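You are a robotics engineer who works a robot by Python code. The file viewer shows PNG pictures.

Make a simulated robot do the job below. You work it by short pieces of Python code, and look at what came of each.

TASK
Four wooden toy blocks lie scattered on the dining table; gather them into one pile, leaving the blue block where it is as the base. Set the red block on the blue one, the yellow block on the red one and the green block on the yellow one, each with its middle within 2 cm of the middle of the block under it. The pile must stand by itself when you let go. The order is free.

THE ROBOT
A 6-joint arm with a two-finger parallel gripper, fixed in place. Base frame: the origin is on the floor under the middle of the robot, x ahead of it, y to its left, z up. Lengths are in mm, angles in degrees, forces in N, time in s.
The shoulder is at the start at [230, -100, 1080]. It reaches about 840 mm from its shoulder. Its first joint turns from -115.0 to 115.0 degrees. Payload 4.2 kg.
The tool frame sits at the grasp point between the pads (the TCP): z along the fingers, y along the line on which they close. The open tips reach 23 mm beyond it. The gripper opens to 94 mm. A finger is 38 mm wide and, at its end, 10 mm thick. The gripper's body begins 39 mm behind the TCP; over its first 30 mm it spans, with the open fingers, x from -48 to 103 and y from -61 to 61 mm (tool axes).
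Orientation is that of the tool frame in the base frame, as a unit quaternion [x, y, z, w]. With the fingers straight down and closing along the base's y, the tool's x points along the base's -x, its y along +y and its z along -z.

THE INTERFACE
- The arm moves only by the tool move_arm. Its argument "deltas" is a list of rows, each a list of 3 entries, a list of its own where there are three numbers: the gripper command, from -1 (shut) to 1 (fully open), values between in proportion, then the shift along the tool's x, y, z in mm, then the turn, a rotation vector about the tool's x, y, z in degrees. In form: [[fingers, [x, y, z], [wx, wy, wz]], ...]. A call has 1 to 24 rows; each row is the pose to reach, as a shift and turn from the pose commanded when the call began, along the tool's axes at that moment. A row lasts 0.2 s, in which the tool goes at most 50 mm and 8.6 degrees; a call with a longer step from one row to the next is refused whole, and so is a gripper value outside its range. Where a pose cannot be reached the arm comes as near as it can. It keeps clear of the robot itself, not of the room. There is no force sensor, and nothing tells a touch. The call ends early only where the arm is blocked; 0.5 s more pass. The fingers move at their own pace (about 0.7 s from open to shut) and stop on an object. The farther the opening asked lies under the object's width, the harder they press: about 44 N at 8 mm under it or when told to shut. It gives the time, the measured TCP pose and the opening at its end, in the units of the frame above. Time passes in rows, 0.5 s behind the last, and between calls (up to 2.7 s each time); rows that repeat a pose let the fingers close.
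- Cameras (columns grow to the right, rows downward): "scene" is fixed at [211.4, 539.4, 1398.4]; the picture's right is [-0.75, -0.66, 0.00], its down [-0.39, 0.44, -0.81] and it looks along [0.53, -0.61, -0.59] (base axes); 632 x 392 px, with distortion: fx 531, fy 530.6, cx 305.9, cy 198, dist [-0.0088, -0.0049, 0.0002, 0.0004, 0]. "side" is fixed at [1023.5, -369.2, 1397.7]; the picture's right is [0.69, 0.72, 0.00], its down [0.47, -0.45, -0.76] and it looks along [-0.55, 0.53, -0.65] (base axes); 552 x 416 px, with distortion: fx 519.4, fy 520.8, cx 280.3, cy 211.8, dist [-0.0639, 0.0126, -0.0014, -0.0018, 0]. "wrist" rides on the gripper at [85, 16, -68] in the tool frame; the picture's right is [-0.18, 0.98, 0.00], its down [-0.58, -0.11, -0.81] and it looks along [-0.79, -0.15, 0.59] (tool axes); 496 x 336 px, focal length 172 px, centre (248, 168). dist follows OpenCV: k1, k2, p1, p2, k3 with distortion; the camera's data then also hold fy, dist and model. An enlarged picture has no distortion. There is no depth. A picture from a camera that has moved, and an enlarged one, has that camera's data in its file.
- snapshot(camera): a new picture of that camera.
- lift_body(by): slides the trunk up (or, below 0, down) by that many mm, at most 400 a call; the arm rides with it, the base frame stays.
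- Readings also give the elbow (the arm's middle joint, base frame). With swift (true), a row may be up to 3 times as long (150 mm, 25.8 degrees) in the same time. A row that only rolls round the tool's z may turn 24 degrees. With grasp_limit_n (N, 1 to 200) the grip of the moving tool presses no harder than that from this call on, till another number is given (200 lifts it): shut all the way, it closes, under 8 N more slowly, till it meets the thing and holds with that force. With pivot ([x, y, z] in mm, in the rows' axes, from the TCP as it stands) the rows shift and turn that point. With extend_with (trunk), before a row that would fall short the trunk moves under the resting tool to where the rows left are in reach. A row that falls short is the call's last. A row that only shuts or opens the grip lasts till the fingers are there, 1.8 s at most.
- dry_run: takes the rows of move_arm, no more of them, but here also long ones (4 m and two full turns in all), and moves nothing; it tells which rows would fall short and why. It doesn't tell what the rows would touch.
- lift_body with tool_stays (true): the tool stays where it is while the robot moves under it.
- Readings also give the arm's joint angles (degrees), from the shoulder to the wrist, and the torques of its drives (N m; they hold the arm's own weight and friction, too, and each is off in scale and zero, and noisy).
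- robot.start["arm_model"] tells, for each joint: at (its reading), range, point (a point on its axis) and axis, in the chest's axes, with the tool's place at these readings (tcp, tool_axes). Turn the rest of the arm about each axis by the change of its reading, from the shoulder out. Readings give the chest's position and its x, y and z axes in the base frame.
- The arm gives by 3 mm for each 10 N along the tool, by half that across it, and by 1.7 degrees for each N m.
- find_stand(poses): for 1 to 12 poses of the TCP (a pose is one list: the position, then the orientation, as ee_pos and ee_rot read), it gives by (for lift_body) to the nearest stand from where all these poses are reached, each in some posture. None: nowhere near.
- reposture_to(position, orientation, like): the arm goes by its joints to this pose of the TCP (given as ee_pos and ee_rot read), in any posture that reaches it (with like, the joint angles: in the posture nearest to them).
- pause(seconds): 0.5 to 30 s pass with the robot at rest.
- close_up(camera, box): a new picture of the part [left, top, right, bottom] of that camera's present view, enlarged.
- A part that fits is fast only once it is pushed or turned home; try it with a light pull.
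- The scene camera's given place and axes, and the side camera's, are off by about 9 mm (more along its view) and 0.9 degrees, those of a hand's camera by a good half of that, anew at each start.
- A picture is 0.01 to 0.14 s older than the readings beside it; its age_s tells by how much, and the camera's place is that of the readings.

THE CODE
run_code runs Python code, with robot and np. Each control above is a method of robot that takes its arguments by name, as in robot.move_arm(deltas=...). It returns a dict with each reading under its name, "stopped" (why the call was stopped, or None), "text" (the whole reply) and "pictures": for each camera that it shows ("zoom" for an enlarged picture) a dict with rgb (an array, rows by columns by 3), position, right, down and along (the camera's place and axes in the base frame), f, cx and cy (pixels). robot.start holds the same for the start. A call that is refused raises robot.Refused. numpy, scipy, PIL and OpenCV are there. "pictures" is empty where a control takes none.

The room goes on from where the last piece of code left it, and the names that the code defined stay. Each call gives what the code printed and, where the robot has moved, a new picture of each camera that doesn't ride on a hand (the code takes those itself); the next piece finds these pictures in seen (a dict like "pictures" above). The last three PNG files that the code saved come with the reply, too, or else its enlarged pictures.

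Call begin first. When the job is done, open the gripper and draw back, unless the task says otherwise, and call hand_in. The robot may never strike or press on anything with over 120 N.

Request:
begin()

```text
The code runs in /workdir/runs/start0.
clock: 0.0
ee_pos: [562.3, -216.8, 1051.2]
ee_rot: [0.0, 1.0, 0.0, 0.0]
gripper_width: 94.1
joint angles: [19.5, 11.0, 0.0, 122.5, 0.0, 46.5, -19.5]
joint torques: [-0.54, -10.63, 0.74, -4.61, -0.06, 0.2, 0.09]
elbow: [326.2, -134.2, 1415.4]
trunk travel left (down, up): [-675.0, 315.0]
chest position: [230.4, 0.3, 1079.8]
chest axes: [[1.0, 0.0, 0.0], [0.0, 1.0, 0.0001], [0.0, -0.0001, 1.0]]
at 0 s; pictures: scene, side
```

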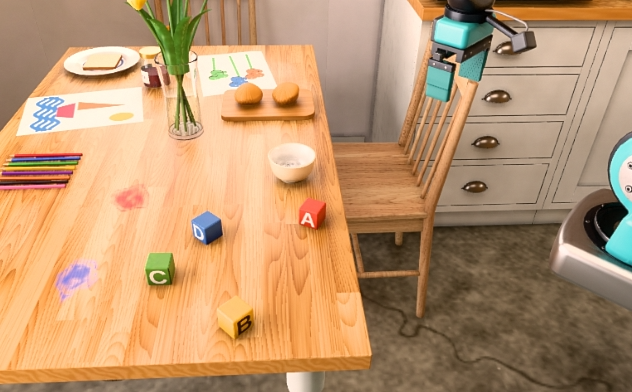

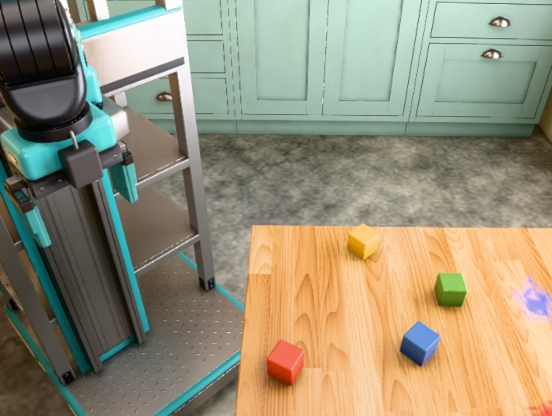

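```python
s=robot.start
print(s.keys())
for k,v in s.items():
    if k not in('pictures','text'): print(k,v)
for c,p in s['pictures'].items():
    print(c,{k:v for k,v in p.items() if k!='rgb'})
z1=robot.close_up(camera='scene',box=[130,180,350,350])
z2=robot.close_up(camera='side',box=[250,210,490,400])
w=robot.snapshot(camera='wrist')
for z in (z1,z2,w):
    for c,p in z['pictures'].items(): print(c,p['rgb'].shape,{k:v for k,v in p.items() if k!='rgb'})
from PIL import Image
Image.fromarray(z1['pictures']['zoom']['rgb']).save('a.png')
Image.fromarray(z2['pictures']['zoom']['rgb']).save('b.png')
Image.fromarray(w['pictures']['wrist']['rgb']).save('c.png')
```

```text
dict_keys(['stopped', 'text', 'clock', 'ee_pos', 'ee_rot', 'gripper_width', 'joint angles', 'joint torques', 'elbow', 'trunk travel left (down, up)', 'chest position', 'chest axes', 'pictures', 'arm_model'])
stopped None
clock 0.0
ee_pos [562.3, -216.8, 1051.2]
ee_rot [0.0, 1.0, 0.0, 0.0]
gripper_width 94.1
joint angles [19.5, 11.0, 0.0, 122.5, 0.0, 46.5, -19.5]
joint torques [-0.54, -10.63, 0.74, -4.61, -0.06, 0.2, 0.09]
elbow [326.2, -134.2, 1415.4]
trunk travel left (down, up) [-675.0, 315.0]
chest position [230.4, 0.3, 1079.8]
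chest axes [[1.0, 0.0, 0.0], [0.0, 1.0, 0.0001], [0.0, -0.0001, 1.0]]
arm_model {'at': [19.47, 11.0, 0.0, 122.5, 0.0, 46.49, -19.47], 'range': [[-112.0, 112.0], [-18.0, 155.0], [0.0, 0.0], [2.0, 147.0], [-84.0, 84.0], [-115.0, 115.0], [-172.0, 172.0]], 'point': [[0.0, -99.9, -99.9], [-0.1, -99.9, 0.1], [18.8, -106.6, 103.1], [96.7, -134.1, 336.5], [280.5, -199.1, 201.8], [332.5, -217.5, 149.4], [332.5, -217.5, 79.4]], 'axis': [[0.0, -0.0001, -1.0], [0.3333, 0.9428, -0.0001], [0.0, 0.0, 0.0], [0.3333, 0.9428, -0.0001], [-0.649, 0.2294, -0.7254], [0.3333, 0.9428, 0.0], [0.0001, -0.0001, -1.0]], 'slides': [False, False, False, False, False, False, False], 'tcp': [332.5, -217.5, -27.6], 'tool_axes': [[-1.0, 0.0, -0.0001], [0.0, 1.0, -0.0001], [0.0001, -0.0001, -1.0]]}
scene {'position': array([ 211.4,  539.4, 1398.4]), 'right': array([-0.7518, -0.6594,  0.    ]), 'down': array([-0.3877,  0.442 , -0.8089]), 'along': array([ 0.5334, -0.6081, -0.588 ]), 'f': 531.0, 'cx': 305.9, 'cy': 198.0, 'fy': 530.6, 'dist': array([-0.0088, -0.0049,  0.0002,  0.0004,  0.    ]), 'model': 'radial', 'age_s': 0.023}
wrist {'position': array([ 476.3, -200.7, 1120.1]), 'right': array([ 1.843e-01,  9.829e-01, -3.000e-04]), 'down': array([ 0.5819, -0.1088,  0.8059]), 'along': array([ 0.7921, -0.1487, -0.592 ]), 'f': 172.1, 'cx': 248.0, 'cy': 168.0, 'age_s': 0.041}
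side {'position': array([1023.5, -369.2, 1397.7]), 'right': array([0.6922, 0.7217, 0.    ]), 'down': array([ 0.4671, -0.4479, -0.7623]), 'along': array([-0.5502,  0.5277, -0.6472]), 'f': 519.4, 'cx': 280.3, 'cy': 211.8, 'fy': 520.8, 'dist': array([-0.0639,  0.0126, -0.0014, -0.0018,  0.    ]), 'model': 'radial', 'age_s': 0.033}
zoom (389, 632, 3) {'position': array([ 211.4,  539.4, 1398.4]), 'right': array([-0.7518, -0.6594,  0.    ]), 'down': array([-0.3877,  0.442 , -0.8089]), 'along': array([ 0.5334, -0.6081, -0.588 ]), 'f': 1212.8, 'cx': 466.9, 'cy': 41.2, 'age_s': 0.023}
zoom (417, 552, 3) {'position': array([1023.5, -369.2, 1397.7]), 'right': array([0.6922, 0.7217, 0.    ]), 'down': array([ 0.4671, -0.4479, -0.7623]), 'along': array([-0.5502,  0.5277, -0.6472]), 'f': 1118.8, 'cx': 77.6, 'cy': 3.7, 'age_s': 0.033}
wrist (336, 496, 3) {'position': array([ 476.3, -200.7, 1120.1]), 'right': array([ 1.843e-01,  9.829e-01, -3.000e-04]), 'down': array([ 0.5819, -0.1088,  0.8059]), 'along': array([ 0.7921, -0.1487, -0.592 ]), 'f': 172.1, 'cx': 248.0, 'cy': 168.0, 'age_s': 0.041}
at 0 s; pictures: a.png, b.png, c.png
```

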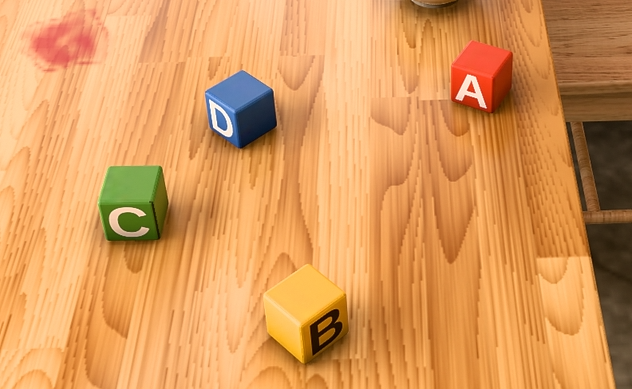

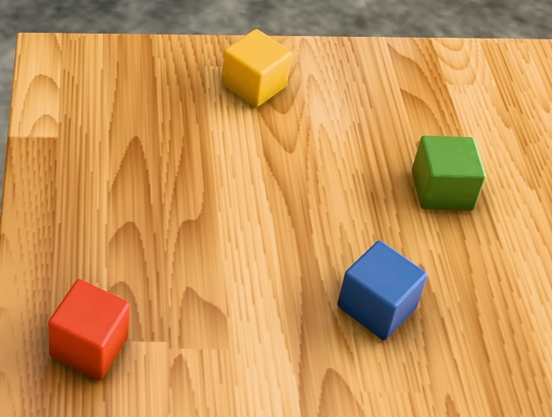

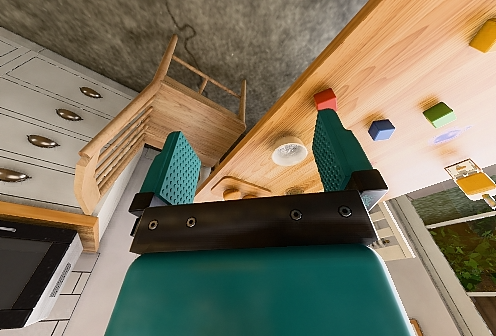

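```python
import cv2
from scipy.spatial.transform import Rotation as R
from PIL import Image, ImageDraw
cen={'scene':{'red':(312,213),'blue':(207,227),'green':(160,268),'yellow':(236,316)},
     'side':{'red':(285,362),'blue':(420,343),'green':(451,289),'yellow':(364,241)}}
Z={}
for cam in cen:
    ims=[]
    for n,(u,v) in cen[cam].items():
        p=robot.close_up(camera=cam,box=[u-45,v-32,u+45,v+32])['pictures']['zoom']
        Z[cam,n]=p
        print(cam,n,p['rgb'].shape,p['f'],p['cx'],p['cy'])
        ims.append(p['rgb'])
    h=min(i.shape[0] for i in ims); w_=min(i.shape[1] for i in ims)
    ims=[i[:h,:w_] for i in ims]
    Image.fromarray(np.vstack([np.hstack(ims[:2]),np.hstack(ims[2:])])).save(cam+'_z.png')
```

```text
scene red (389, 632, 3) 3224.7 279.0 103.5
scene blue (389, 632, 3) 3224.7 916.9 18.1
scene green (389, 632, 3) 3220.6 1202.1 -230.6
scene yellow (389, 632, 3) 3220.6 740.6 -522.1
side red (417, 552, 3) 3154.1 246.2 -708.4
side blue (417, 552, 3) 3094.3 -568.1 -581.4
side green (417, 552, 3) 3086.0 -751.3 -255.6
side yellow (417, 552, 3) 3157.0 -235.4 30.1
at 0 s; pictures: scene_z.png, side_z.png
```

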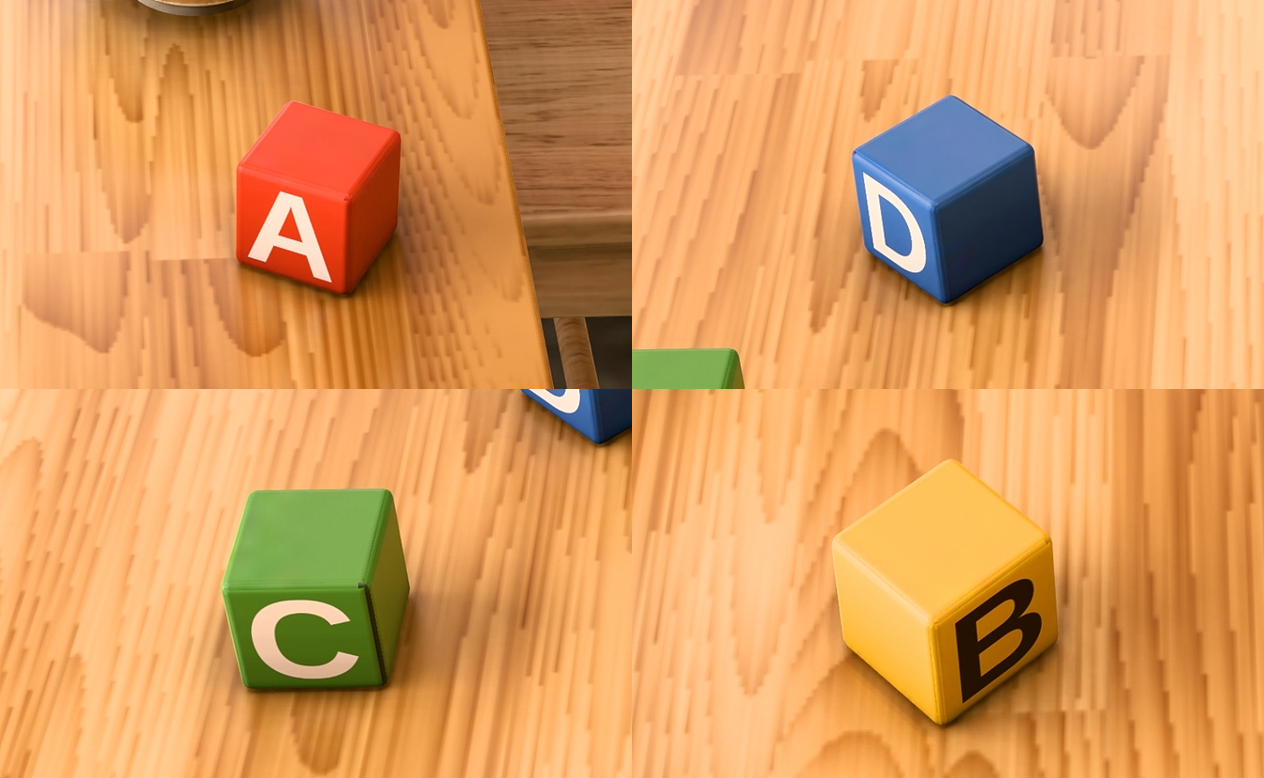

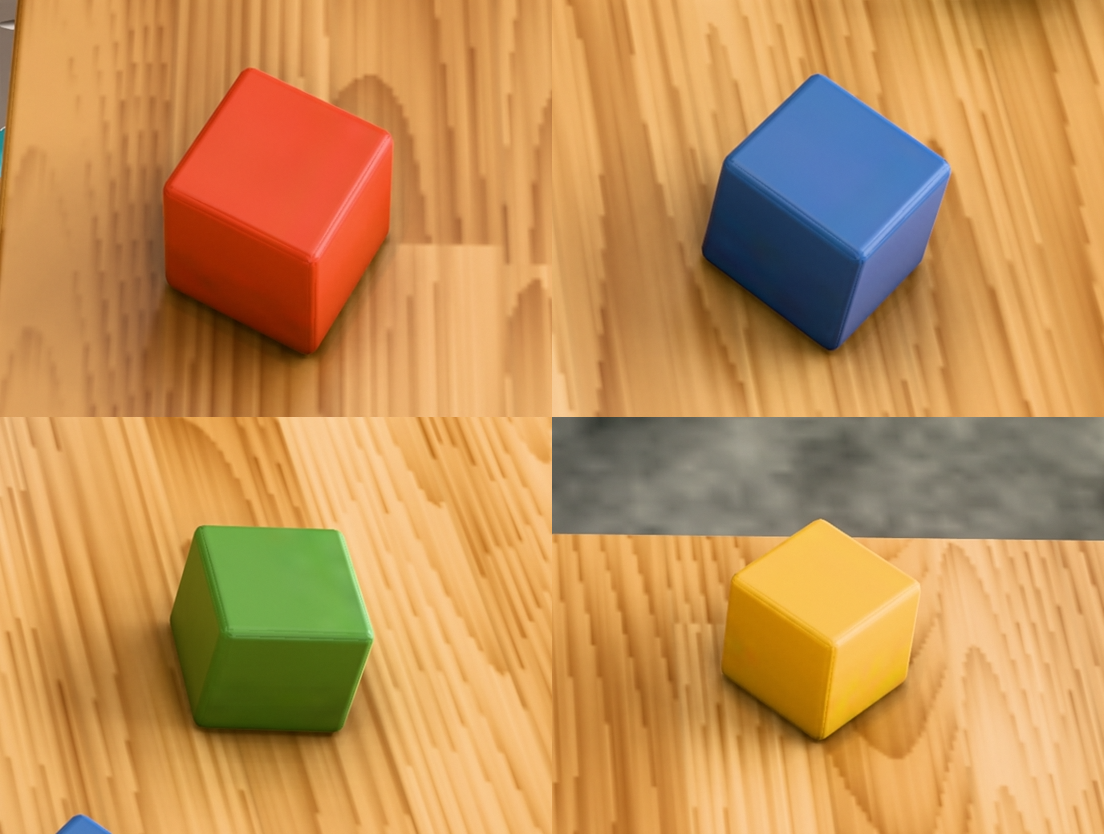

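```python
from scipy.optimize import least_squares
def ray(p,u,v):
    d=p['along']+p['right']*(u-p['cx'])/p['f']+p['down']*(v-p['cy'])/p.get('fy',p['f'])
    return d/np.linalg.norm(d)
def proj(p,X):
    X=np.atleast_2d(X)-p['position']
    z=X@p['along']
    return np.c_[p['cx']+p['f']*(X@p['right'])/z,p['cy']+p.get('fy',p['f'])*(X@p['down'])/z]
def onz(p,u,v,z):
    d=ray(p,u,v); return p['position']+d*(z-p['position'][2])/d[2]
def tri(obs):
    A=np.zeros((3,3));b=np.zeros(3)
    for p,u,v in obs:
        d=ray(p,u,v);M=np.eye(3)-np.outer(d,d);A+=M;b+=M@p['position']
    X=np.linalg.solve(A,b)
    return X,[np.linalg.norm(np.cross(X-p['position'],ray(p,u,v))) for p,u,v in obs]
raw={('scene','red'):([(291,97),(402,131),(349,199),(235,166)],[(236,263),(348,298),(399,227)],(0,0)),
('scene','blue'):([(951,93),(1034,146),(936,205),(851,152)],[(865,248),(947,307),(1045,245)],(632,0)),
('scene','green'):([(250,489),(392,488),(366,587),(220,588)],[(244,689),(387,688),(411,590)],(0,389)),
('scene','yellow'):([(951,456),(1053,536),(934,621),(830,539)],[(843,643),(943,729),(1059,641)],(632,389)),
('side','red'):([(246,65),(394,133),(316,262),(162,188)],[(165,285),(312,357),(390,234)],(0,0)),
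('side','blue'):([(818,71),(952,165),(862,260),(723,161)],[(701,256),(835,353),(923,260)],(552,0)),
('side','green'):([(198,524),(343,529),(375,641),(221,637)],[(169,622),(194,728),(343,733)],(0,417)),
('side','yellow'):([(821,516),(922,583),(835,647),(731,577)],[(721,673),(821,743),(908,677)],(552,417))}
C={k:(np.array(t)-o,np.array(b)-o) for k,(t,b,o) in raw.items()}
names=['red','blue','green','yellow']
for n in names:
    X,e=tri([(Z[c,n],*C[c,n][0].mean(0)) for c in('scene','side')])
    print(n,X.round(1),np.round(e,1))
    for c in('scene','side'):
        P=np.array([onz(Z[c,n],u,v,X[2]) for u,v in C[c,n][0]])
        E=np.roll(P,-1,0)-P
        print('  ',c,P.mean(0).round(1),np.linalg.norm(E,axis=1).round(1),(np.degrees(np.arctan2(E[:,1],E[:,0]))%90).round(1))
```

```text
red [733.4 -77.9 793.6] [2. 2.]
   scene [735.  -76.7 793.6] [39.4 39.1 38.9 40.5] [13.6 14.9 15.8 15.7]
   side [731.6 -78.9 793.6] [38.  37.6 38.6 37.6] [17.3 17.4 17.4 16.5]
blue [847.6  84.  794.7] [4.6 4.6]
   scene [852.3  85.8 794.7] [39.2 37.8 38.7 39. ] [89.  89.2  0.8 90. ]
   side [844.4  80.4 794.7] [37.6 37.3 38.1 38.1] [89.6  0.5  0.7 89.6]
green [822.3 206.7 793.1] [5.8 5.8]
   scene [828.7 209.  793.1] [39.7 39.9 39.3 39.9] [41.9 42.8 41.8 43.3]
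   side [818.7 201.4 793.1] [38.1 38.9 39.1 39.4] [43.5 42.8 44.2 41.4]
yellow [652.2 193.2 790.5] [4.3 4.3]
   scene [656.1 195.4 790.5] [39.2 38.2 39.  39.1] [87.5 86.9 88.9 87.2]
   side [649.3 190.  790.5] [38.  38.1 38.5 38.7] [87.5 89.2 88.4 88.4]
at 0 s; pictures: none, as the robot has not moved
```

```python
sc=robot.start['pictures']['scene']
for n,(u,v,z) in {'bowl base':(292,175,755),'bowl rim':(292,156,805),'vase base':(185,131,755),'table corner':(371,357,753),'table far corner':(313,45,753),'chair seat corner':(425,218,450),'pencils':(80,165,755)}.items():
    print(n,onz(sc,u,v,z).round(0))
R0=R.from_quat([0,1,0,0])
def ori(yaw,lean=0):
    # yaw about base z ; lean>0: fingers point outward (away from the camera side), about the closing axis
    return R.from_euler('z',yaw,degrees=True)*R.from_euler('y',-lean,degrees=True)*R0
print(ori(0,10).as_matrix().round(2))
def pose(p,r): return [float(x) for x in p]+[float(x) for x in r.as_quat()]
for nm,ps in {'red':[pose((733,-78,783),ori(16))],'blue0':[pose((848,84,823),ori(0)),pose((848,84,940),ori(0))],
  'green0':[pose((822,207,783),ori(43))],'green8':[pose((822,207,783),ori(43,8)),pose((822,207,850),ori(43,8))],
  'yellow':[pose((652,193,783),ori(-2))]}.items():
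    try: print(nm,robot.find_stand(poses=ps)['text'])
    except Exception as e: print(nm,e)
```

```text
bowl base [ 875. -170.  755.]
bowl rim [ 873. -169.  805.]
vase base [1209. -141.  755.]
table corner [464. 107. 753.]
table far corner [1367. -815.  753.]
chair seat corner [ 748. -594.  450.]
pencils [1261.  115.  755.]
[[-0.98  0.    0.17]
 [ 0.    1.    0.  ]
 [-0.17  0.   -0.98]]
red by: 0.0
blue0 by: None
green0 by: None
green8 by: None
yellow by: 0.0
at 0 s; pictures: scene, side
```

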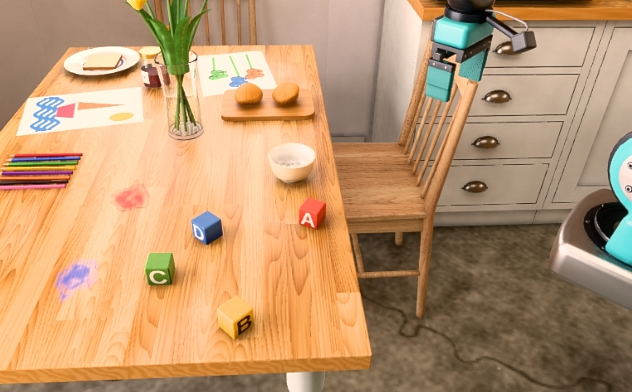

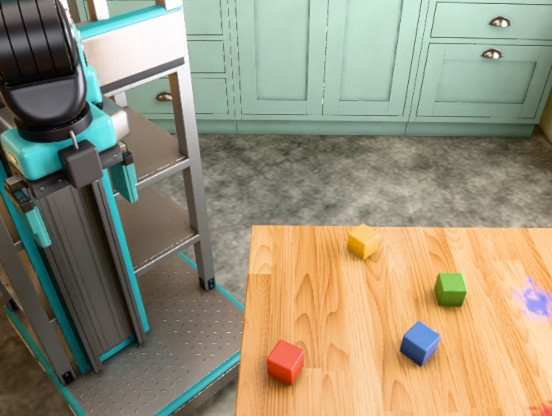

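```python
am=robot.start['arm_model']
def fk(q,chest=np.array([230.4,0.3,1079.8])):
    T=np.eye(4); pts=[]
    for i in range(7):
        ax=np.array(am['axis'][i]);p=np.array(am['point'][i])
        pts.append((T@np.r_[p,1])[:3]+chest)
        if np.linalg.norm(ax)<.5: continue
        Rm=R.from_rotvec(ax/np.linalg.norm(ax)*np.radians(q[i]-am['at'][i])).as_matrix()
        M=np.eye(4);M[:3,:3]=Rm;M[:3,3]=p-Rm@p;T=T@M
    return (T@np.r_[am['tcp'],1])[:3]+chest, T[:3,:3]@np.array(am['tool_axes']).T, pts
idx=[0,1,3,4,5,6]
def ik(p,r,cz=1079.8,q0=None):
    q0=np.array(am['at'] if q0 is None else q0,float)
    lo=np.array(am['range'])[idx,0];hi=np.array(am['range'])[idx,1]
    def f(x):
        q=np.zeros(7);q[idx]=x
        P,M,_=fk(q,np.array([230.4,.3,cz]))
        return np.r_[P-p,300*R.from_matrix(M@r.as_matrix().T).as_rotvec()]
    s=least_squares(f,np.clip(q0[idx],lo+.1,hi-.1),bounds=(lo,hi))
    q=np.zeros(7);q[idx]=s.x
    return q.round(1),round(np.linalg.norm(s.fun),1)
for nm,p,yaw in [('blue1',(848,84,823),0),('blue3',(848,84,903),0),('blue hi',(848,84,950),0),('green',(822,207,783),43),('green hi',(822,207,850),43)]:
    for lean in (0,5,10,15,20):
        t=robot.find_stand(poses=[pose(p,ori(yaw,lean))])['text']
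        print(nm,lean,t,ik(np.array(p),ori(yaw,lean),1000))
```

```text
blue1 0 by: None (array([-16.6,  70.9,   0. ,  40.7,  -0. ,  68.4,  16.6]), np.float64(0.0))
blue1 5 by: -100.0 (array([-17.3,  66.7,   0. ,  49.8,   2.9,  58.7,  14.8]), np.float64(0.0))
blue1 10 by: 0.0 (array([-18. ,  63.5,   0. ,  57. ,   4.8,  49.9,  14.1]), np.float64(0.0))
blue1 15 by: -100.0 (array([-18.6,  61. ,   0. ,  63.1,   6.3,  41.4,  13.8]), np.float64(0.0))
blue1 20 by: -100.0 (array([-19.2,  59. ,   0. ,  68.5,   7.8,  33.3,  13.9]), np.float64(0.0))
blue3 0 by: None (array([-16.6,  65.6,   0. ,  36.9,  -0. ,  77.5,  16.6]), np.float64(0.0))
blue3 5 by: 0.0 (array([-17.4,  60.8,   0. ,  46.9,   3.9,  67.5,  13.8]), np.float64(0.0))
blue3 10 by: 0.0 (array([-18.1,  57.2,   0. ,  54.7,   5.9,  58.5,  12.8]), np.float64(0.0))
blue3 15 by: 0.0 (array([-18.7,  54.3,   0. ,  61.2,   7.4,  50. ,  12.4]), np.float64(0.0))
blue3 20 by: 0.0 (array([-19.4,  52. ,   0. ,  66.9,   8.8,  41.8,  12.4]), np.float64(0.0))
blue hi 0 by: None (array([-16.6,  64.9,   0. ,  29.7,  -0.1,  85.4,  16.6]), np.float64(0.0))
blue hi 5 by: None (array([-17.6,  58.9,   0. ,  42. ,   5.6,  74.2,  12.2]), np.float64(0.0))
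blue hi 10 by: 0.0 (array([-18.3,  54.8,   0. ,  50.7,   7.3,  64.8,  11.4]), np.float64(0.0))
blue hi 15 by: 0.0 (array([-18.9,  51.5,   0. ,  57.8,   8.6,  56.1,  11.1]), np.float64(0.0))
blue hi 20 by: 0.0 (array([-19.5,  48.8,   0. ,  64. ,   9.8,  47.8,  11.1]), np.float64(0.0))
green 0 by: None (array([-27.4,  87.5,   0. ,  12.7,  -0. ,  79.5, -15.6]), np.float64(3.1))
green 5 by: None (array([-26.7,  77.7,   0. ,  33.7,  -3.2,  63.7, -13.4]), np.float64(0.0))
green 10 by: None (array([-26.1,  72.9,   0. ,  44.6,  -4.8,  52.8, -12.8]), np.float64(0.0))
green 15 by: -100.0 (array([-25.5,  69.6,   0. ,  52.5,  -6.1,  43.4, -12.7]), np.float64(0.0))
green 20 by: -100.0 (array([-24.9,  67.2,   0. ,  58.9,  -7.4,  34.6, -12.8]), np.float64(0.0))
green hi 0 by: None (array([-27.4,  81.7,   0. ,  12.7,  -0. ,  85.4, -15.6]), np.float64(2.5))
green hi 5 by: None (array([-26.6,  71.5,   0. ,  34.3,  -4. ,  69.3, -12.6]), np.float64(0.0))
green hi 10 by: None (array([-26. ,  66.6,   0. ,  45.2,  -5.6,  58.5, -12. ]), np.float64(0.0))
green hi 15 by: 0.0 (array([-25.4,  63.1,   0. ,  53.2,  -6.9,  49.2, -11.8]), np.float64(0.0))
green hi 20 by: 0.0 (array([-24.9,  60.5,   0. ,  59.7,  -8. ,  40.4, -11.9]), np.float64(0.0))
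at 0 s; pictures: scene, side
```

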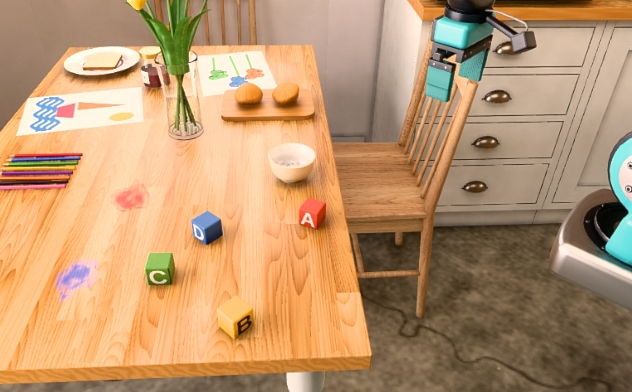

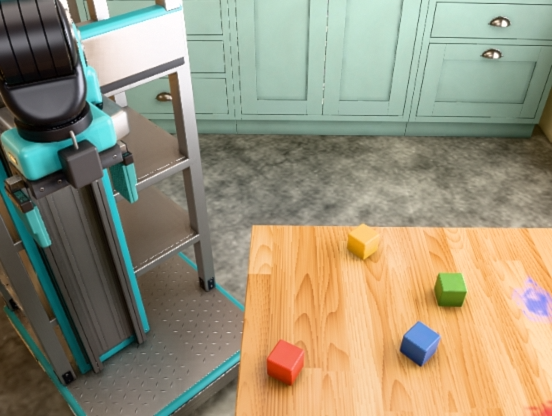

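```python
from scipy.spatial.transform import Slerp
class S: pass
S.p=np.array(robot.start['ee_pos'],float); S.r=R.from_quat(robot.start['ee_rot']); S.g=1.0; S.last=robot.start
def rows_to(p,r,g=None,step=35,astep=6,hold=1,ease=True):
    g=S.g if g is None else g
    p=np.array(p,float)
    d=np.linalg.norm(p-S.p); rv=(S.r.inv()*r).as_rotvec(degrees=True); a=np.linalg.norm(rv)
    k=1.5 if ease else 1
    n=max(1,int(np.ceil(k*max(d/step,a/astep))))
    n=min(n,24-hold)
    dl=S.r.inv().apply(p-S.p)
    rows=[]
    for i in range(1,n+1):
        t=i/n
        if ease: t=t*t*(3-2*t)
        rows.append([float(g),(dl*t).tolist(),(rv*t).tolist()])
    rows+=[rows[-1]]*hold
    return rows
def rep(o):
    e=(R.from_quat(o['ee_rot'])*S.r.inv()).as_rotvec(degrees=True)
    print('t',o['clock'],'pos',o['ee_pos'],'err',(np.array(o['ee_pos'])-S.p).round(1),e.round(2),'w',o['gripper_width'],'stop',o['stopped'],'q',o['joint angles'],'tau',o['joint torques'],'cz',o['chest position'][2])
def goto(p,r=None,g=None,step=35,astep=6,hold=1,ease=True,**kw):
    r=S.r if r is None else r
    rows=rows_to(p,r,g,step,astep,hold,ease)
    o=robot.move_arm(deltas=rows,**kw)
    S.p=np.array(p,float);S.r=r;S.g=rows[-1][0];S.last=o
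    rep(o)
    if o['stopped']: print(o['text']); raise RuntimeError('stopped')
    return o
def dry(p,r):
    print(robot.dry_run(deltas=rows_to(p,r))['text'])
dry((680,20,980),ori(0,12))
o=goto((680,20,980),ori(0,12))
print(o['text'])
o=robot.lift_body(by=-100,tool_stays=True); rep(o); print(o['text'])
W=[]
def wsnap(fn=None,scale=2):
    o=robot.snapshot(camera='wrist'); p=o['pictures']['wrist']
    W.append((p,S.last))
    if fn: Image.fromarray(p['rgb']).resize((496*scale,336*scale),Image.LANCZOS).save(fn)
    return p
wsnap('w.png');
```

```text
every row is in reach
t 2.8 pos [679.1, 18.2, 981.3] err [-0.9 -1.8  1.3] [-0.11  0.18 -0.01] w 94.1 stop None q [-16.6, 29.2, 0.0, 110.7, 3.8, 28.9, 14.5] tau [-0.67, -15.48, 0.69, -4.4, 0.0, -0.09, 0.13] cz 1079.8
clock: 2.8
ee_pos: [679.1, 18.2, 981.3]
ee_rot: [0.0, 0.995, -0.001, 0.103]
gripper_width: 94.1
joint angles: [-16.6, 29.2, 0.0, 110.7, 3.8, 28.9, 14.5]
joint torques: [-0.67, -15.48, 0.69, -4.4, 0.0, -0.09, 0.13]
elbow: [425.1, -42.3, 1368.2]
joints allow a turn about the tool's z of: [150.0, -180.0]
trunk travel left (down, up): [-675.0, 315.0]
chest position: [230.4, 0.4, 1079.8]
chest axes: [[1.0, 0.0, -0.0001], [0.0, 1.0, 0.0], [0.0001, 0.0, 1.0]]
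t 4.9 pos [679.8, 17.7, 980.9] err [-0.2 -2.3  0.9] [0.11 0.29 0.01] w 94.1 stop None q [-16.7, 19.7, 0.0, 104.2, 4.7, 44.6, 13.1] tau [-0.56, -13.67, 0.72, -5.41, -0.01, -0.08, 0.18] cz 980.0
clock: 4.9
ee_pos: [679.8, 17.7, 980.9]
ee_rot: [0.0, 0.995, 0.001, 0.102]
gripper_width: 94.1
joint angles: [-16.7, 19.7, 0.0, 104.2, 4.7, 44.6, 13.1]
joint torques: [-0.56, -13.67, 0.72, -5.41, -0.01, -0.08, 0.18]
elbow: [375.7, -55.6, 1298.7]
trunk travel left (down, up): [-575.0, 415.0]
chest position: [230.7, -0.5, 980.0]
chest axes: [[1.0, 0.0, -0.0001], [0.0, 1.0, 0.0], [0.0001, 0.0, 1.0]]
at 5 s; pictures: scene, side, w.png
```

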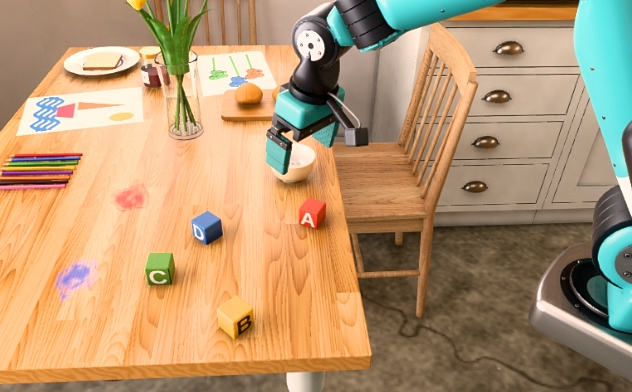

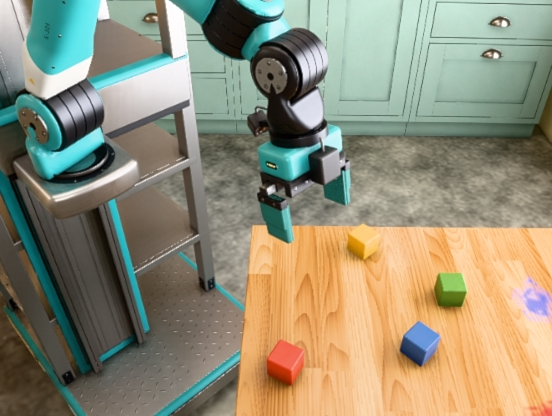

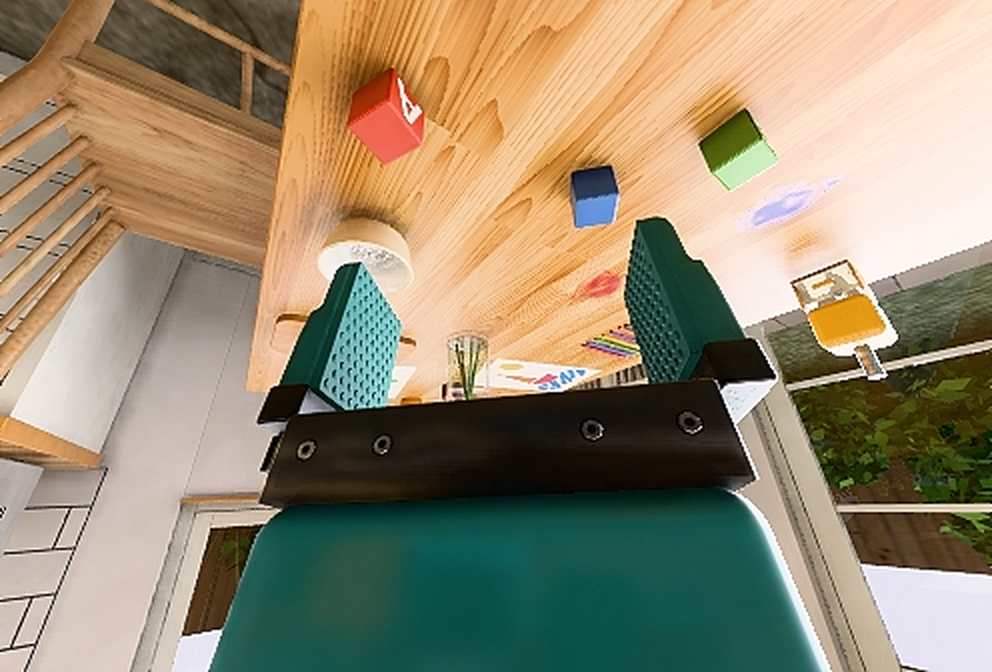

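```python
B={'red':[733.4,-77.9,773.5,16.],'blue':[847.6,84,773.5,0.],'green':[822.3,206.7,773.5,43.],'yellow':[652.2,193.2,773.5,-2.]}
def cube_pts(b,s=40,r=0):
    h=s/2-r
    P=np.array([[x,y,z] for x in(-h,h) for y in(-h,h) for z in(-h,h)])
    return R.from_euler('z',b[3],degrees=True).apply(P)+np.array(b[:3])
OBS=[]
def wzoom(n,p=None,m=14):
    p=p or robot.snapshot(camera='wrist')['pictures']['wrist']
    uv=proj(p,cube_pts(B[n])); lo=uv.min(0);hi=uv.max(0)
    if lo[0]<3 or lo[1]<3 or hi[0]>493 or hi[1]>333 or ((np.array(B[n][:3])-p['position'])@p['along']<20): return None
    box=[max(0,int(lo[0]-m)),max(0,int(lo[1]-m)),min(496,int(hi[0]+m)),min(336,int(hi[1]+m))]
    return robot.close_up(camera='wrist',box=box)['pictures']['zoom']
def collect(ns=names):
    p=robot.snapshot(camera='wrist')['pictures']['wrist']
    for n in ns:
        z=wzoom(n,p)
        if z is not None: OBS.append(dict(cam='wrist',n=n,p=z,ee=(np.array(S.last['ee_pos']),R.from_quat(S.last['ee_rot']))))
def sheet(ims,fn,cols=4,size=(372,252)):
    ims=[np.array(Image.fromarray(i).resize(size,Image.LANCZOS)) for i in ims]
    while len(ims)%cols: ims.append(ims[0]*0)
    Image.fromarray(np.vstack([np.hstack(ims[i:i+cols]) for i in range(0,len(ims),cols)])).save(fn)
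S.last=o
GZ=[]
def gzoom():
    out={}
    for cam in('scene','side'):
        pp=robot.start['pictures'][cam]
        u,v=proj(pp,np.array(S.last['ee_pos']))[0]
        h,w_=pp['rgb'].shape[:2]
        box=[max(0,int(u-75)),max(0,int(v-60)),min(w_,int(u+75)),min(h,int(v+45))]
        out[cam]=robot.close_up(camera=cam,box=box)['pictures']['zoom']
    GZ.append((out,S.last)); return out
collect(); gzoom()
goto((690,110,900),ori(15,5)); collect(); gzoom()
goto((630,170,900),ori(-10,0)); collect(); gzoom()
goto((700,-30,900),ori(30,0)); collect(); gzoom()
print([(i,o['n']) for i,o in enumerate(OBS)])
sheet([o['p']['rgb'] for o in OBS],'s.png')
sheet([g[0][c]['rgb'] for c in('scene','side') for g in GZ],'g.png',size=(450,310))
```

```text
t 6.4 pos [690.1, 106.9, 900.1] err [ 0.1 -3.1  0.1] [-0.07  0.02 -0.28] w 94.1 stop None q [-24.8, 34.5, 0.0, 95.6, 1.4, 44.9, 8.9] tau [-0.71, -17.65, 0.31, -5.35, 0.05, 0.05, 0.09] cz 980.1
t 8.1 pos [630.5, 167.0, 902.1] err [ 0.5 -3.   2.1] [-0.01 -0.11  0.13] w 94.1 stop None q [-33.9, 33.3, 0.0, 97.4, 0.2, 49.2, 43.7] tau [-0.18, -16.36, 0.49, -4.91, -0.13, 0.26, 0.18] cz 980.1
t 10.6 pos [700.0, -32.0, 900.1] err [ 0.  -2.   0.1] [ 0.03 -0.11  0.02] w 94.1 stop None q [-8.2, 32.6, 0.0, 99.2, 0.0, 48.1, -21.8] tau [-0.37, -17.38, 0.38, -4.86, 0.02, 0.26, 0.17] cz 980.1
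[(0, 'red'), (1, 'blue'), (2, 'green'), (3, 'red'), (4, 'blue'), (5, 'green'), (6, 'red'), (7, 'blue'), (8, 'green'), (9, 'yellow'), (10, 'red'), (11, 'blue'), (12, 'green'), (13, 'yellow')]
at 11 s; pictures: scene, side, s.png, g.png
```

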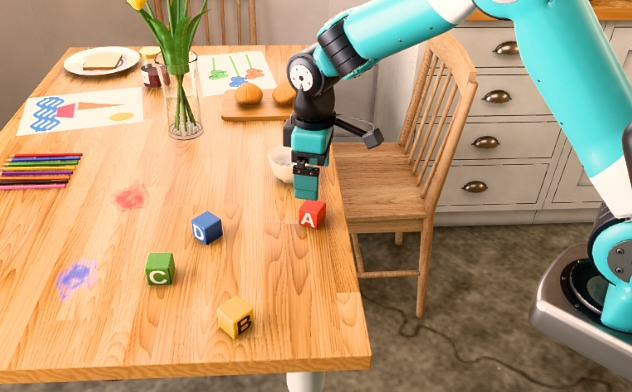

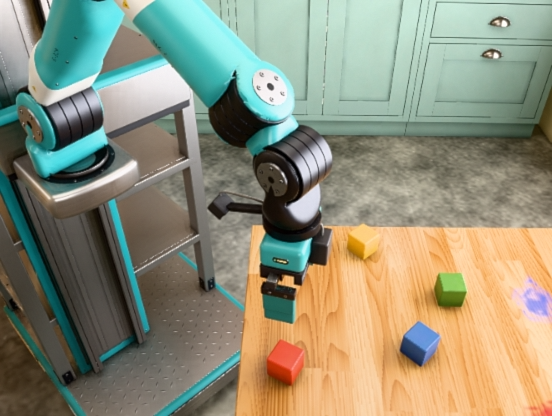

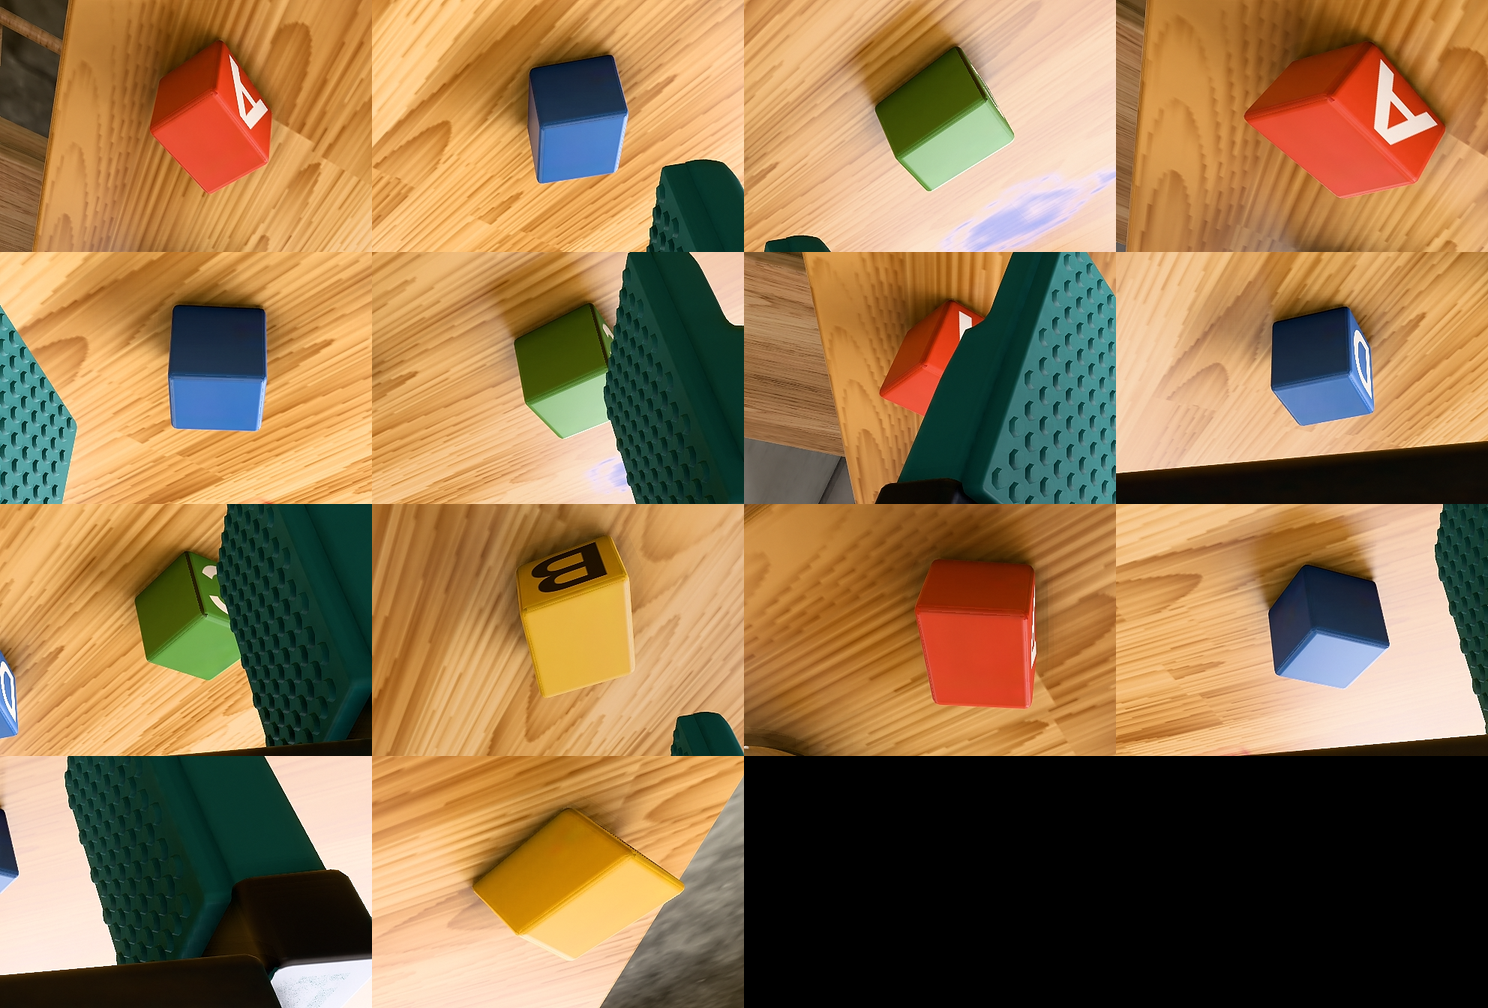

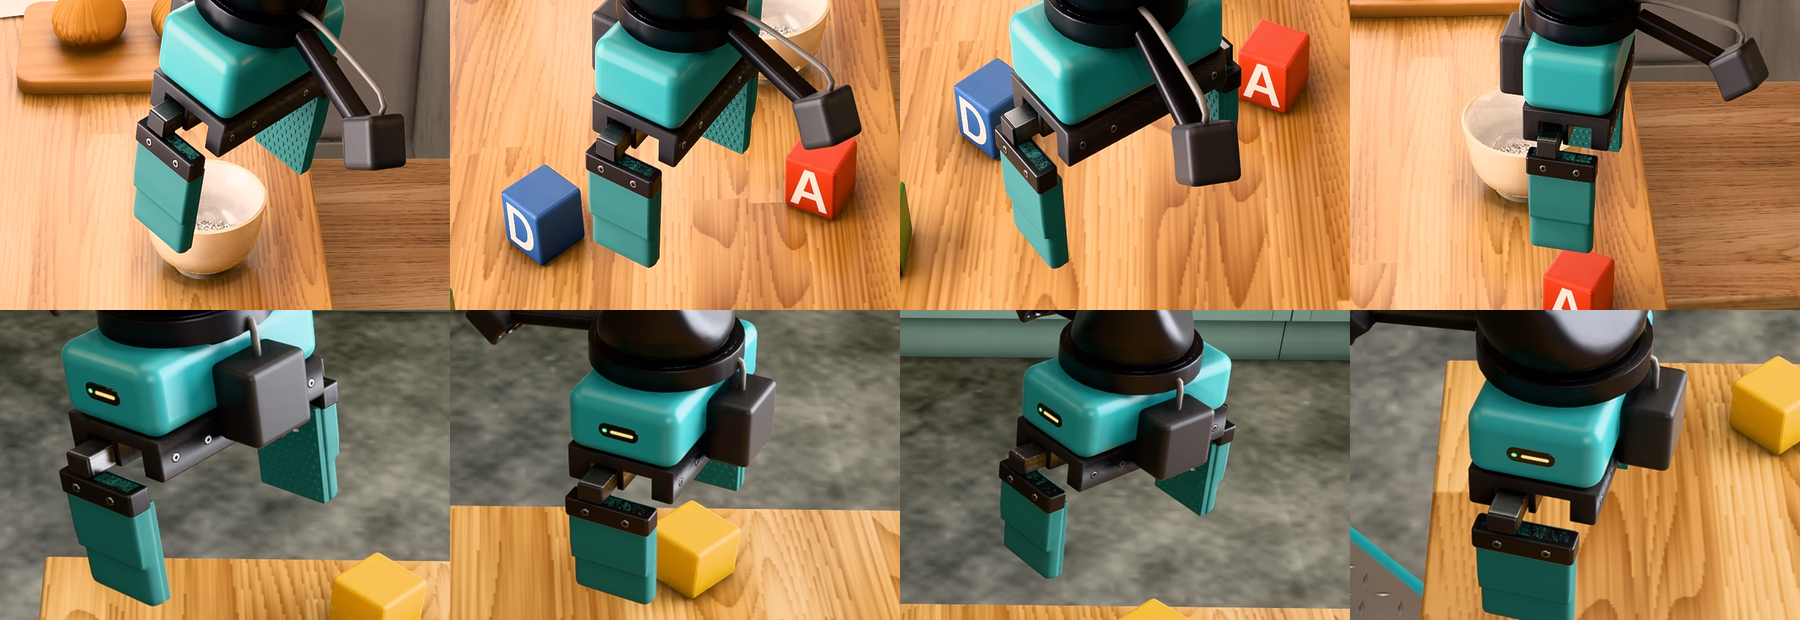

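```python
wp={0:[(221,38),(271,108),(271,163),(209,194),(150,126),(159,82),(216,96)],
1:[(529,69),(615,53),(628,113),(618,173),(537,185),(540,124)],
2:[(959,44),(875,106),(893,163),(928,193),(1016,137)],
3:[(1373,39),(1447,130),(1417,182),(1342,198),(1243,116),(1277,68),(1331,98)],
4:[(173,304),(266,306),(267,379),(262,433),(170,430),(167,374)],
5:[(594,301),(513,340),(525,402),(562,440)],
7:[(1272,320),(1349,305),(1373,335),(1375,413),(1298,427),(1270,388),(1351,374)],
8:[(187,549),(134,599),(145,659),(209,682),(204,615)],
9:[(515,566),(611,534),(629,575),(636,670),(541,699),(522,609)],
10:[(931,559),(1035,562),(1034,616),(1033,710),(932,705),(915,610)],
11:[(1307,563),(1377,582),(1391,645),(1344,690),(1275,675),(1268,611),(1318,624)],
13:[(570,806),(635,850),(686,886),(570,961),(517,934),(472,887)]}
D=[]
for i,pts in wp.items():
    o=OBS[i]; h,w_=o['p']['rgb'].shape[:2]
    uv=(np.array(pts)-[(i%4)*372,(i//4)*252])*[w_/372,h/252]
    D.append(dict(o,uv=uv))
for (c,n),(t,b) in C.items(): D.append(dict(cam=c,n=n,p=Z[c,n],uv=np.vstack([t,b]).astype(float)))
def corr(p,x):
    # x: shift (camera axes, mm), turn (camera axes, deg)
    M=np.c_[p['right'],p['down'],p['along']]
    M2=M@R.from_rotvec(x[3:],degrees=True).as_matrix()
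    q=dict(p);q['position']=p['position']+M@x[:3];q['right'],q['down'],q['along']=M2.T
    return q
cams=['wrist','scene','side']
def unpack(x):
    cx={c:x[6*i:6*i+6] for i,c in enumerate(cams)}
    tz,s=x[18:20]
    b={n:[x[20+3*i],x[21+3*i],tz+s/2,x[22+3*i]] for i,n in enumerate(names)}
    return cx,tz,s,b
x0=np.r_[np.zeros(18),754,39,np.ravel([[B[n][0],B[n][1],B[n][3]] for n in names])]
def assoc(x):
    cx,tz,s,b=unpack(x)
    from scipy.optimize import linear_sum_assignment as lsa
    for d in D:
        uv=proj(corr(d['p'],cx[d['cam']]),cube_pts(b[d['n']],s))
        off=np.zeros(2)
        best=None
        for du in range(-40,41,5):
            for dv in range(-40,41,5):
                Cm=np.linalg.norm(d['uv'][:,None]-uv[None]-[du,dv],axis=2)
                r_,c_=lsa(Cm); e=Cm[r_,c_].sum()
                if best is None or e<best[0]: best=(e,c_)
        d['idx']=best[1]
def res(x):
    cx,tz,s,b=unpack(x);r=[]
    for d in D:
        p=corr(d['p'],cx[d['cam']]);P=cube_pts(b[d['n']],s)[d['idx']]
        dist=(P-p['position'])@p['along']
        r.append(((proj(p,P)-d['uv'])*dist[:,None]/p['f']/0.8).ravel())
    r.append(cx['wrist']/[3,3,3,.35,.35,.35])
    for c in('scene','side'): r.append(cx[c]/[5,5,8,.55,.55,.55])
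    return np.concatenate(r)
assoc(x0)
sol=least_squares(res,x0,loss='soft_l1'); assoc(sol.x); sol=least_squares(res,sol.x,loss='soft_l1')
CX,TZ,SZ,Bf=unpack(sol.x)
print({c:v.round(2) for c,v in CX.items()},TZ,SZ); print({n:np.round(v,1) for n,v in Bf.items()}); print('rms',np.sqrt(np.mean(sol.fun**2)))
sd=np.sqrt(np.diag(np.linalg.inv(sol.jac.T@sol.jac))); print(sd.round(1))
edges=[(i,j) for i in range(8) for j in range(i) if bin(i^j).count('1')==1]
def overlay(p,cam,bs,s=None,img=None):
    im=np.ascontiguousarray(p['rgb'].copy() if img is None else img); q=corr(p,CX[cam])
    for b in bs:
        uv=proj(q,cube_pts(b,s or SZ))
        for i,j in edges: cv2.line(im,tuple((uv[i]*16).astype(int).tolist()),tuple((uv[j]*16).astype(int).tolist()),(255,255,255),1,cv2.LINE_AA,4)
    return im
sheet([overlay(d['p'],d['cam'],[Bf[d['n']]]) for d in D],'s.png',cols=5,size=(330,224))
```

```text
{'wrist': array([-2.94,  1.89, -6.72,  0.16,  0.49,  0.11]), 'scene': array([-1.97,  2.11, 10.88, -0.44, -0.02, -0.77]), 'side': array([ 7.48, -5.25,  5.95,  0.12, -0.03,  0.03])} 753.0166282085964 38.27111604304844
{'red': array([728.4, -65.8, 772.2,  16.3]), 'blue': array([ 8.414e+02,  9.530e+01,  7.722e+02, -2.000e-01]), 'green': array([816. , 216.1, 772.2,  43.1]), 'yellow': array([647.1, 202. , 772.2,  -2.1])}
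rms 1.1254338376392399
[1.3 2.  1.3 0.1 0.2 0.1 3.1 3.4 2.4 0.2 0.2 0.1 3.2 3.5 2.3 0.2 0.2 0.2
 2.6 0.1 0.8 0.9 0.4 0.6 0.7 0.4 0.6 0.6 0.5 0.7 0.8 0.5]
at 11 s; pictures: s.png
```

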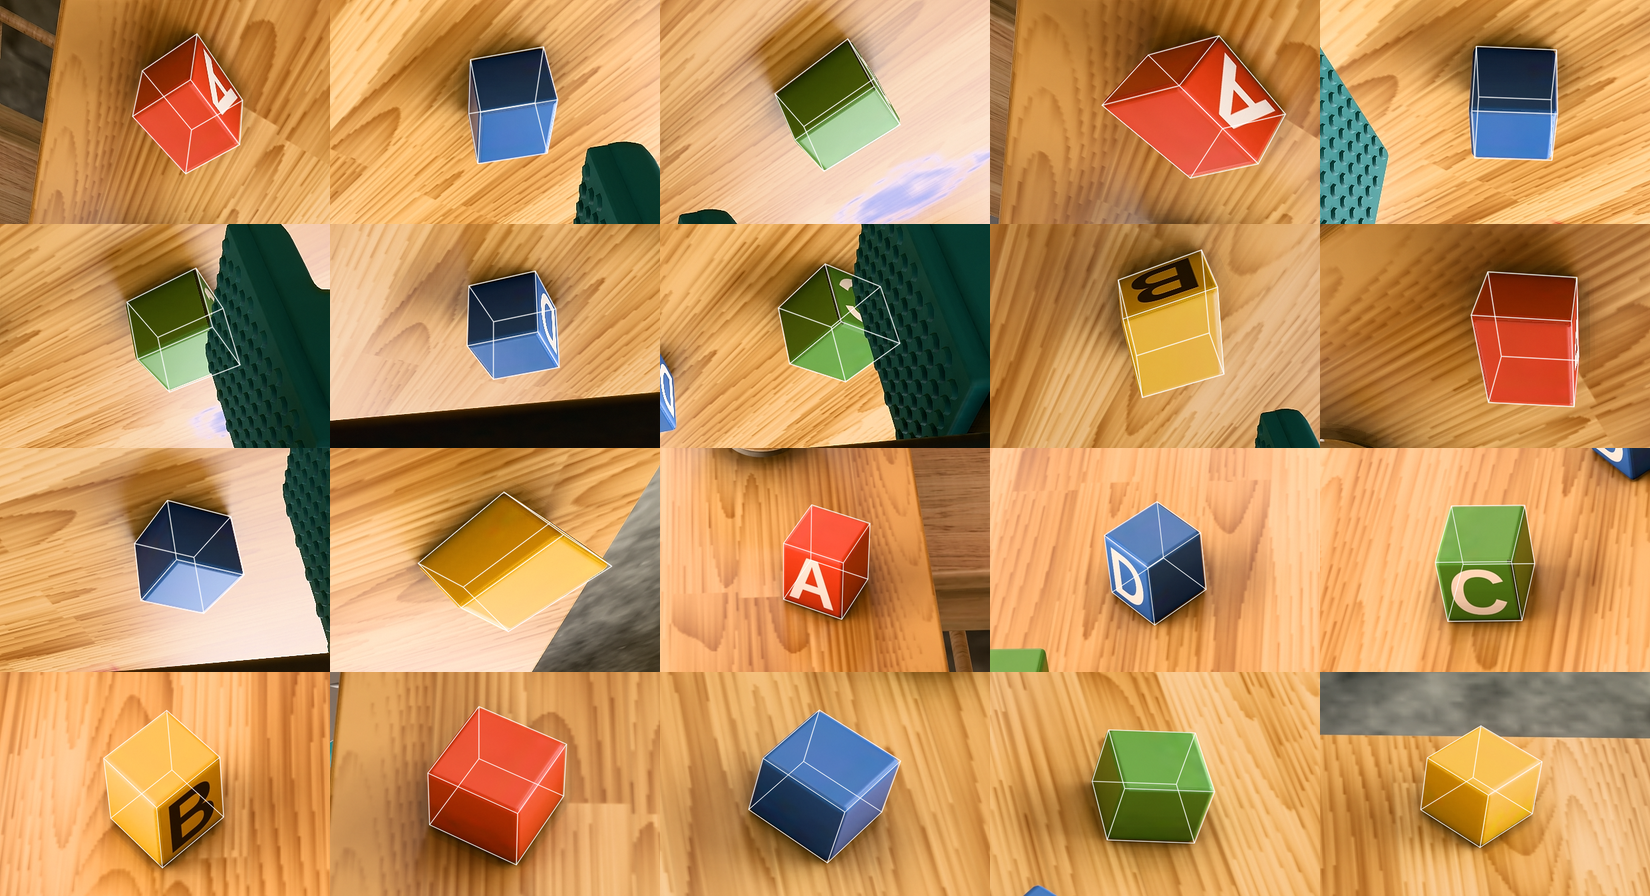

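```python
def finger_pts(o,w=None):
    w=(o['gripper_width'] if w is None else w)/2
    r=R.from_quat(o['ee_rot']);p=np.array(o['ee_pos'])
    return [r.apply(np.array([[x,sg*y,z] for x in(-19,19) for y in(w,w+10) for z in(-10,23)]))+p for sg in(-1,1)]
def ov_f(p,cam,o,img=None):
    im=np.ascontiguousarray(p['rgb'].copy() if img is None else img); q=corr(p,CX[cam])
    for F in finger_pts(o):
        uv=proj(q,F)
        for i,j in edges: cv2.line(im,tuple((uv[i]*16).astype(int).tolist()),tuple((uv[j]*16).astype(int).tolist()),(255,0,255),1,cv2.LINE_AA,4)
    return im
ims=[];FZ=[]
for cam in('scene','side'):
    pp=robot.start['pictures'][cam]
    u,v=proj(corr(pp,CX[cam]),finger_pts(S.last)[1 if cam=='scene' else 0]).mean(0)
    z=robot.close_up(camera=cam,box=[int(u-45),int(v-32),int(u+45),int(v+32)])['pictures']['zoom'];FZ.append(z)
    ims.append(ov_f(z,cam,S.last))
for box in ([140,110,230,220],[290,95,380,205]):
    z=robot.close_up(camera='wrist',box=box)['pictures']['zoom'];FZ.append(z)
    ims.append(ov_f(z,'wrist',S.last))
sheet(ims,'s.png',cols=2,size=(744,504))
sheet([ov_f(g[0][c],c,g[1]) for c in('scene','side') for g in GZ],'g.png',size=(450,310))
```

```text
at 11 s; pictures: s.png, g.png
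```

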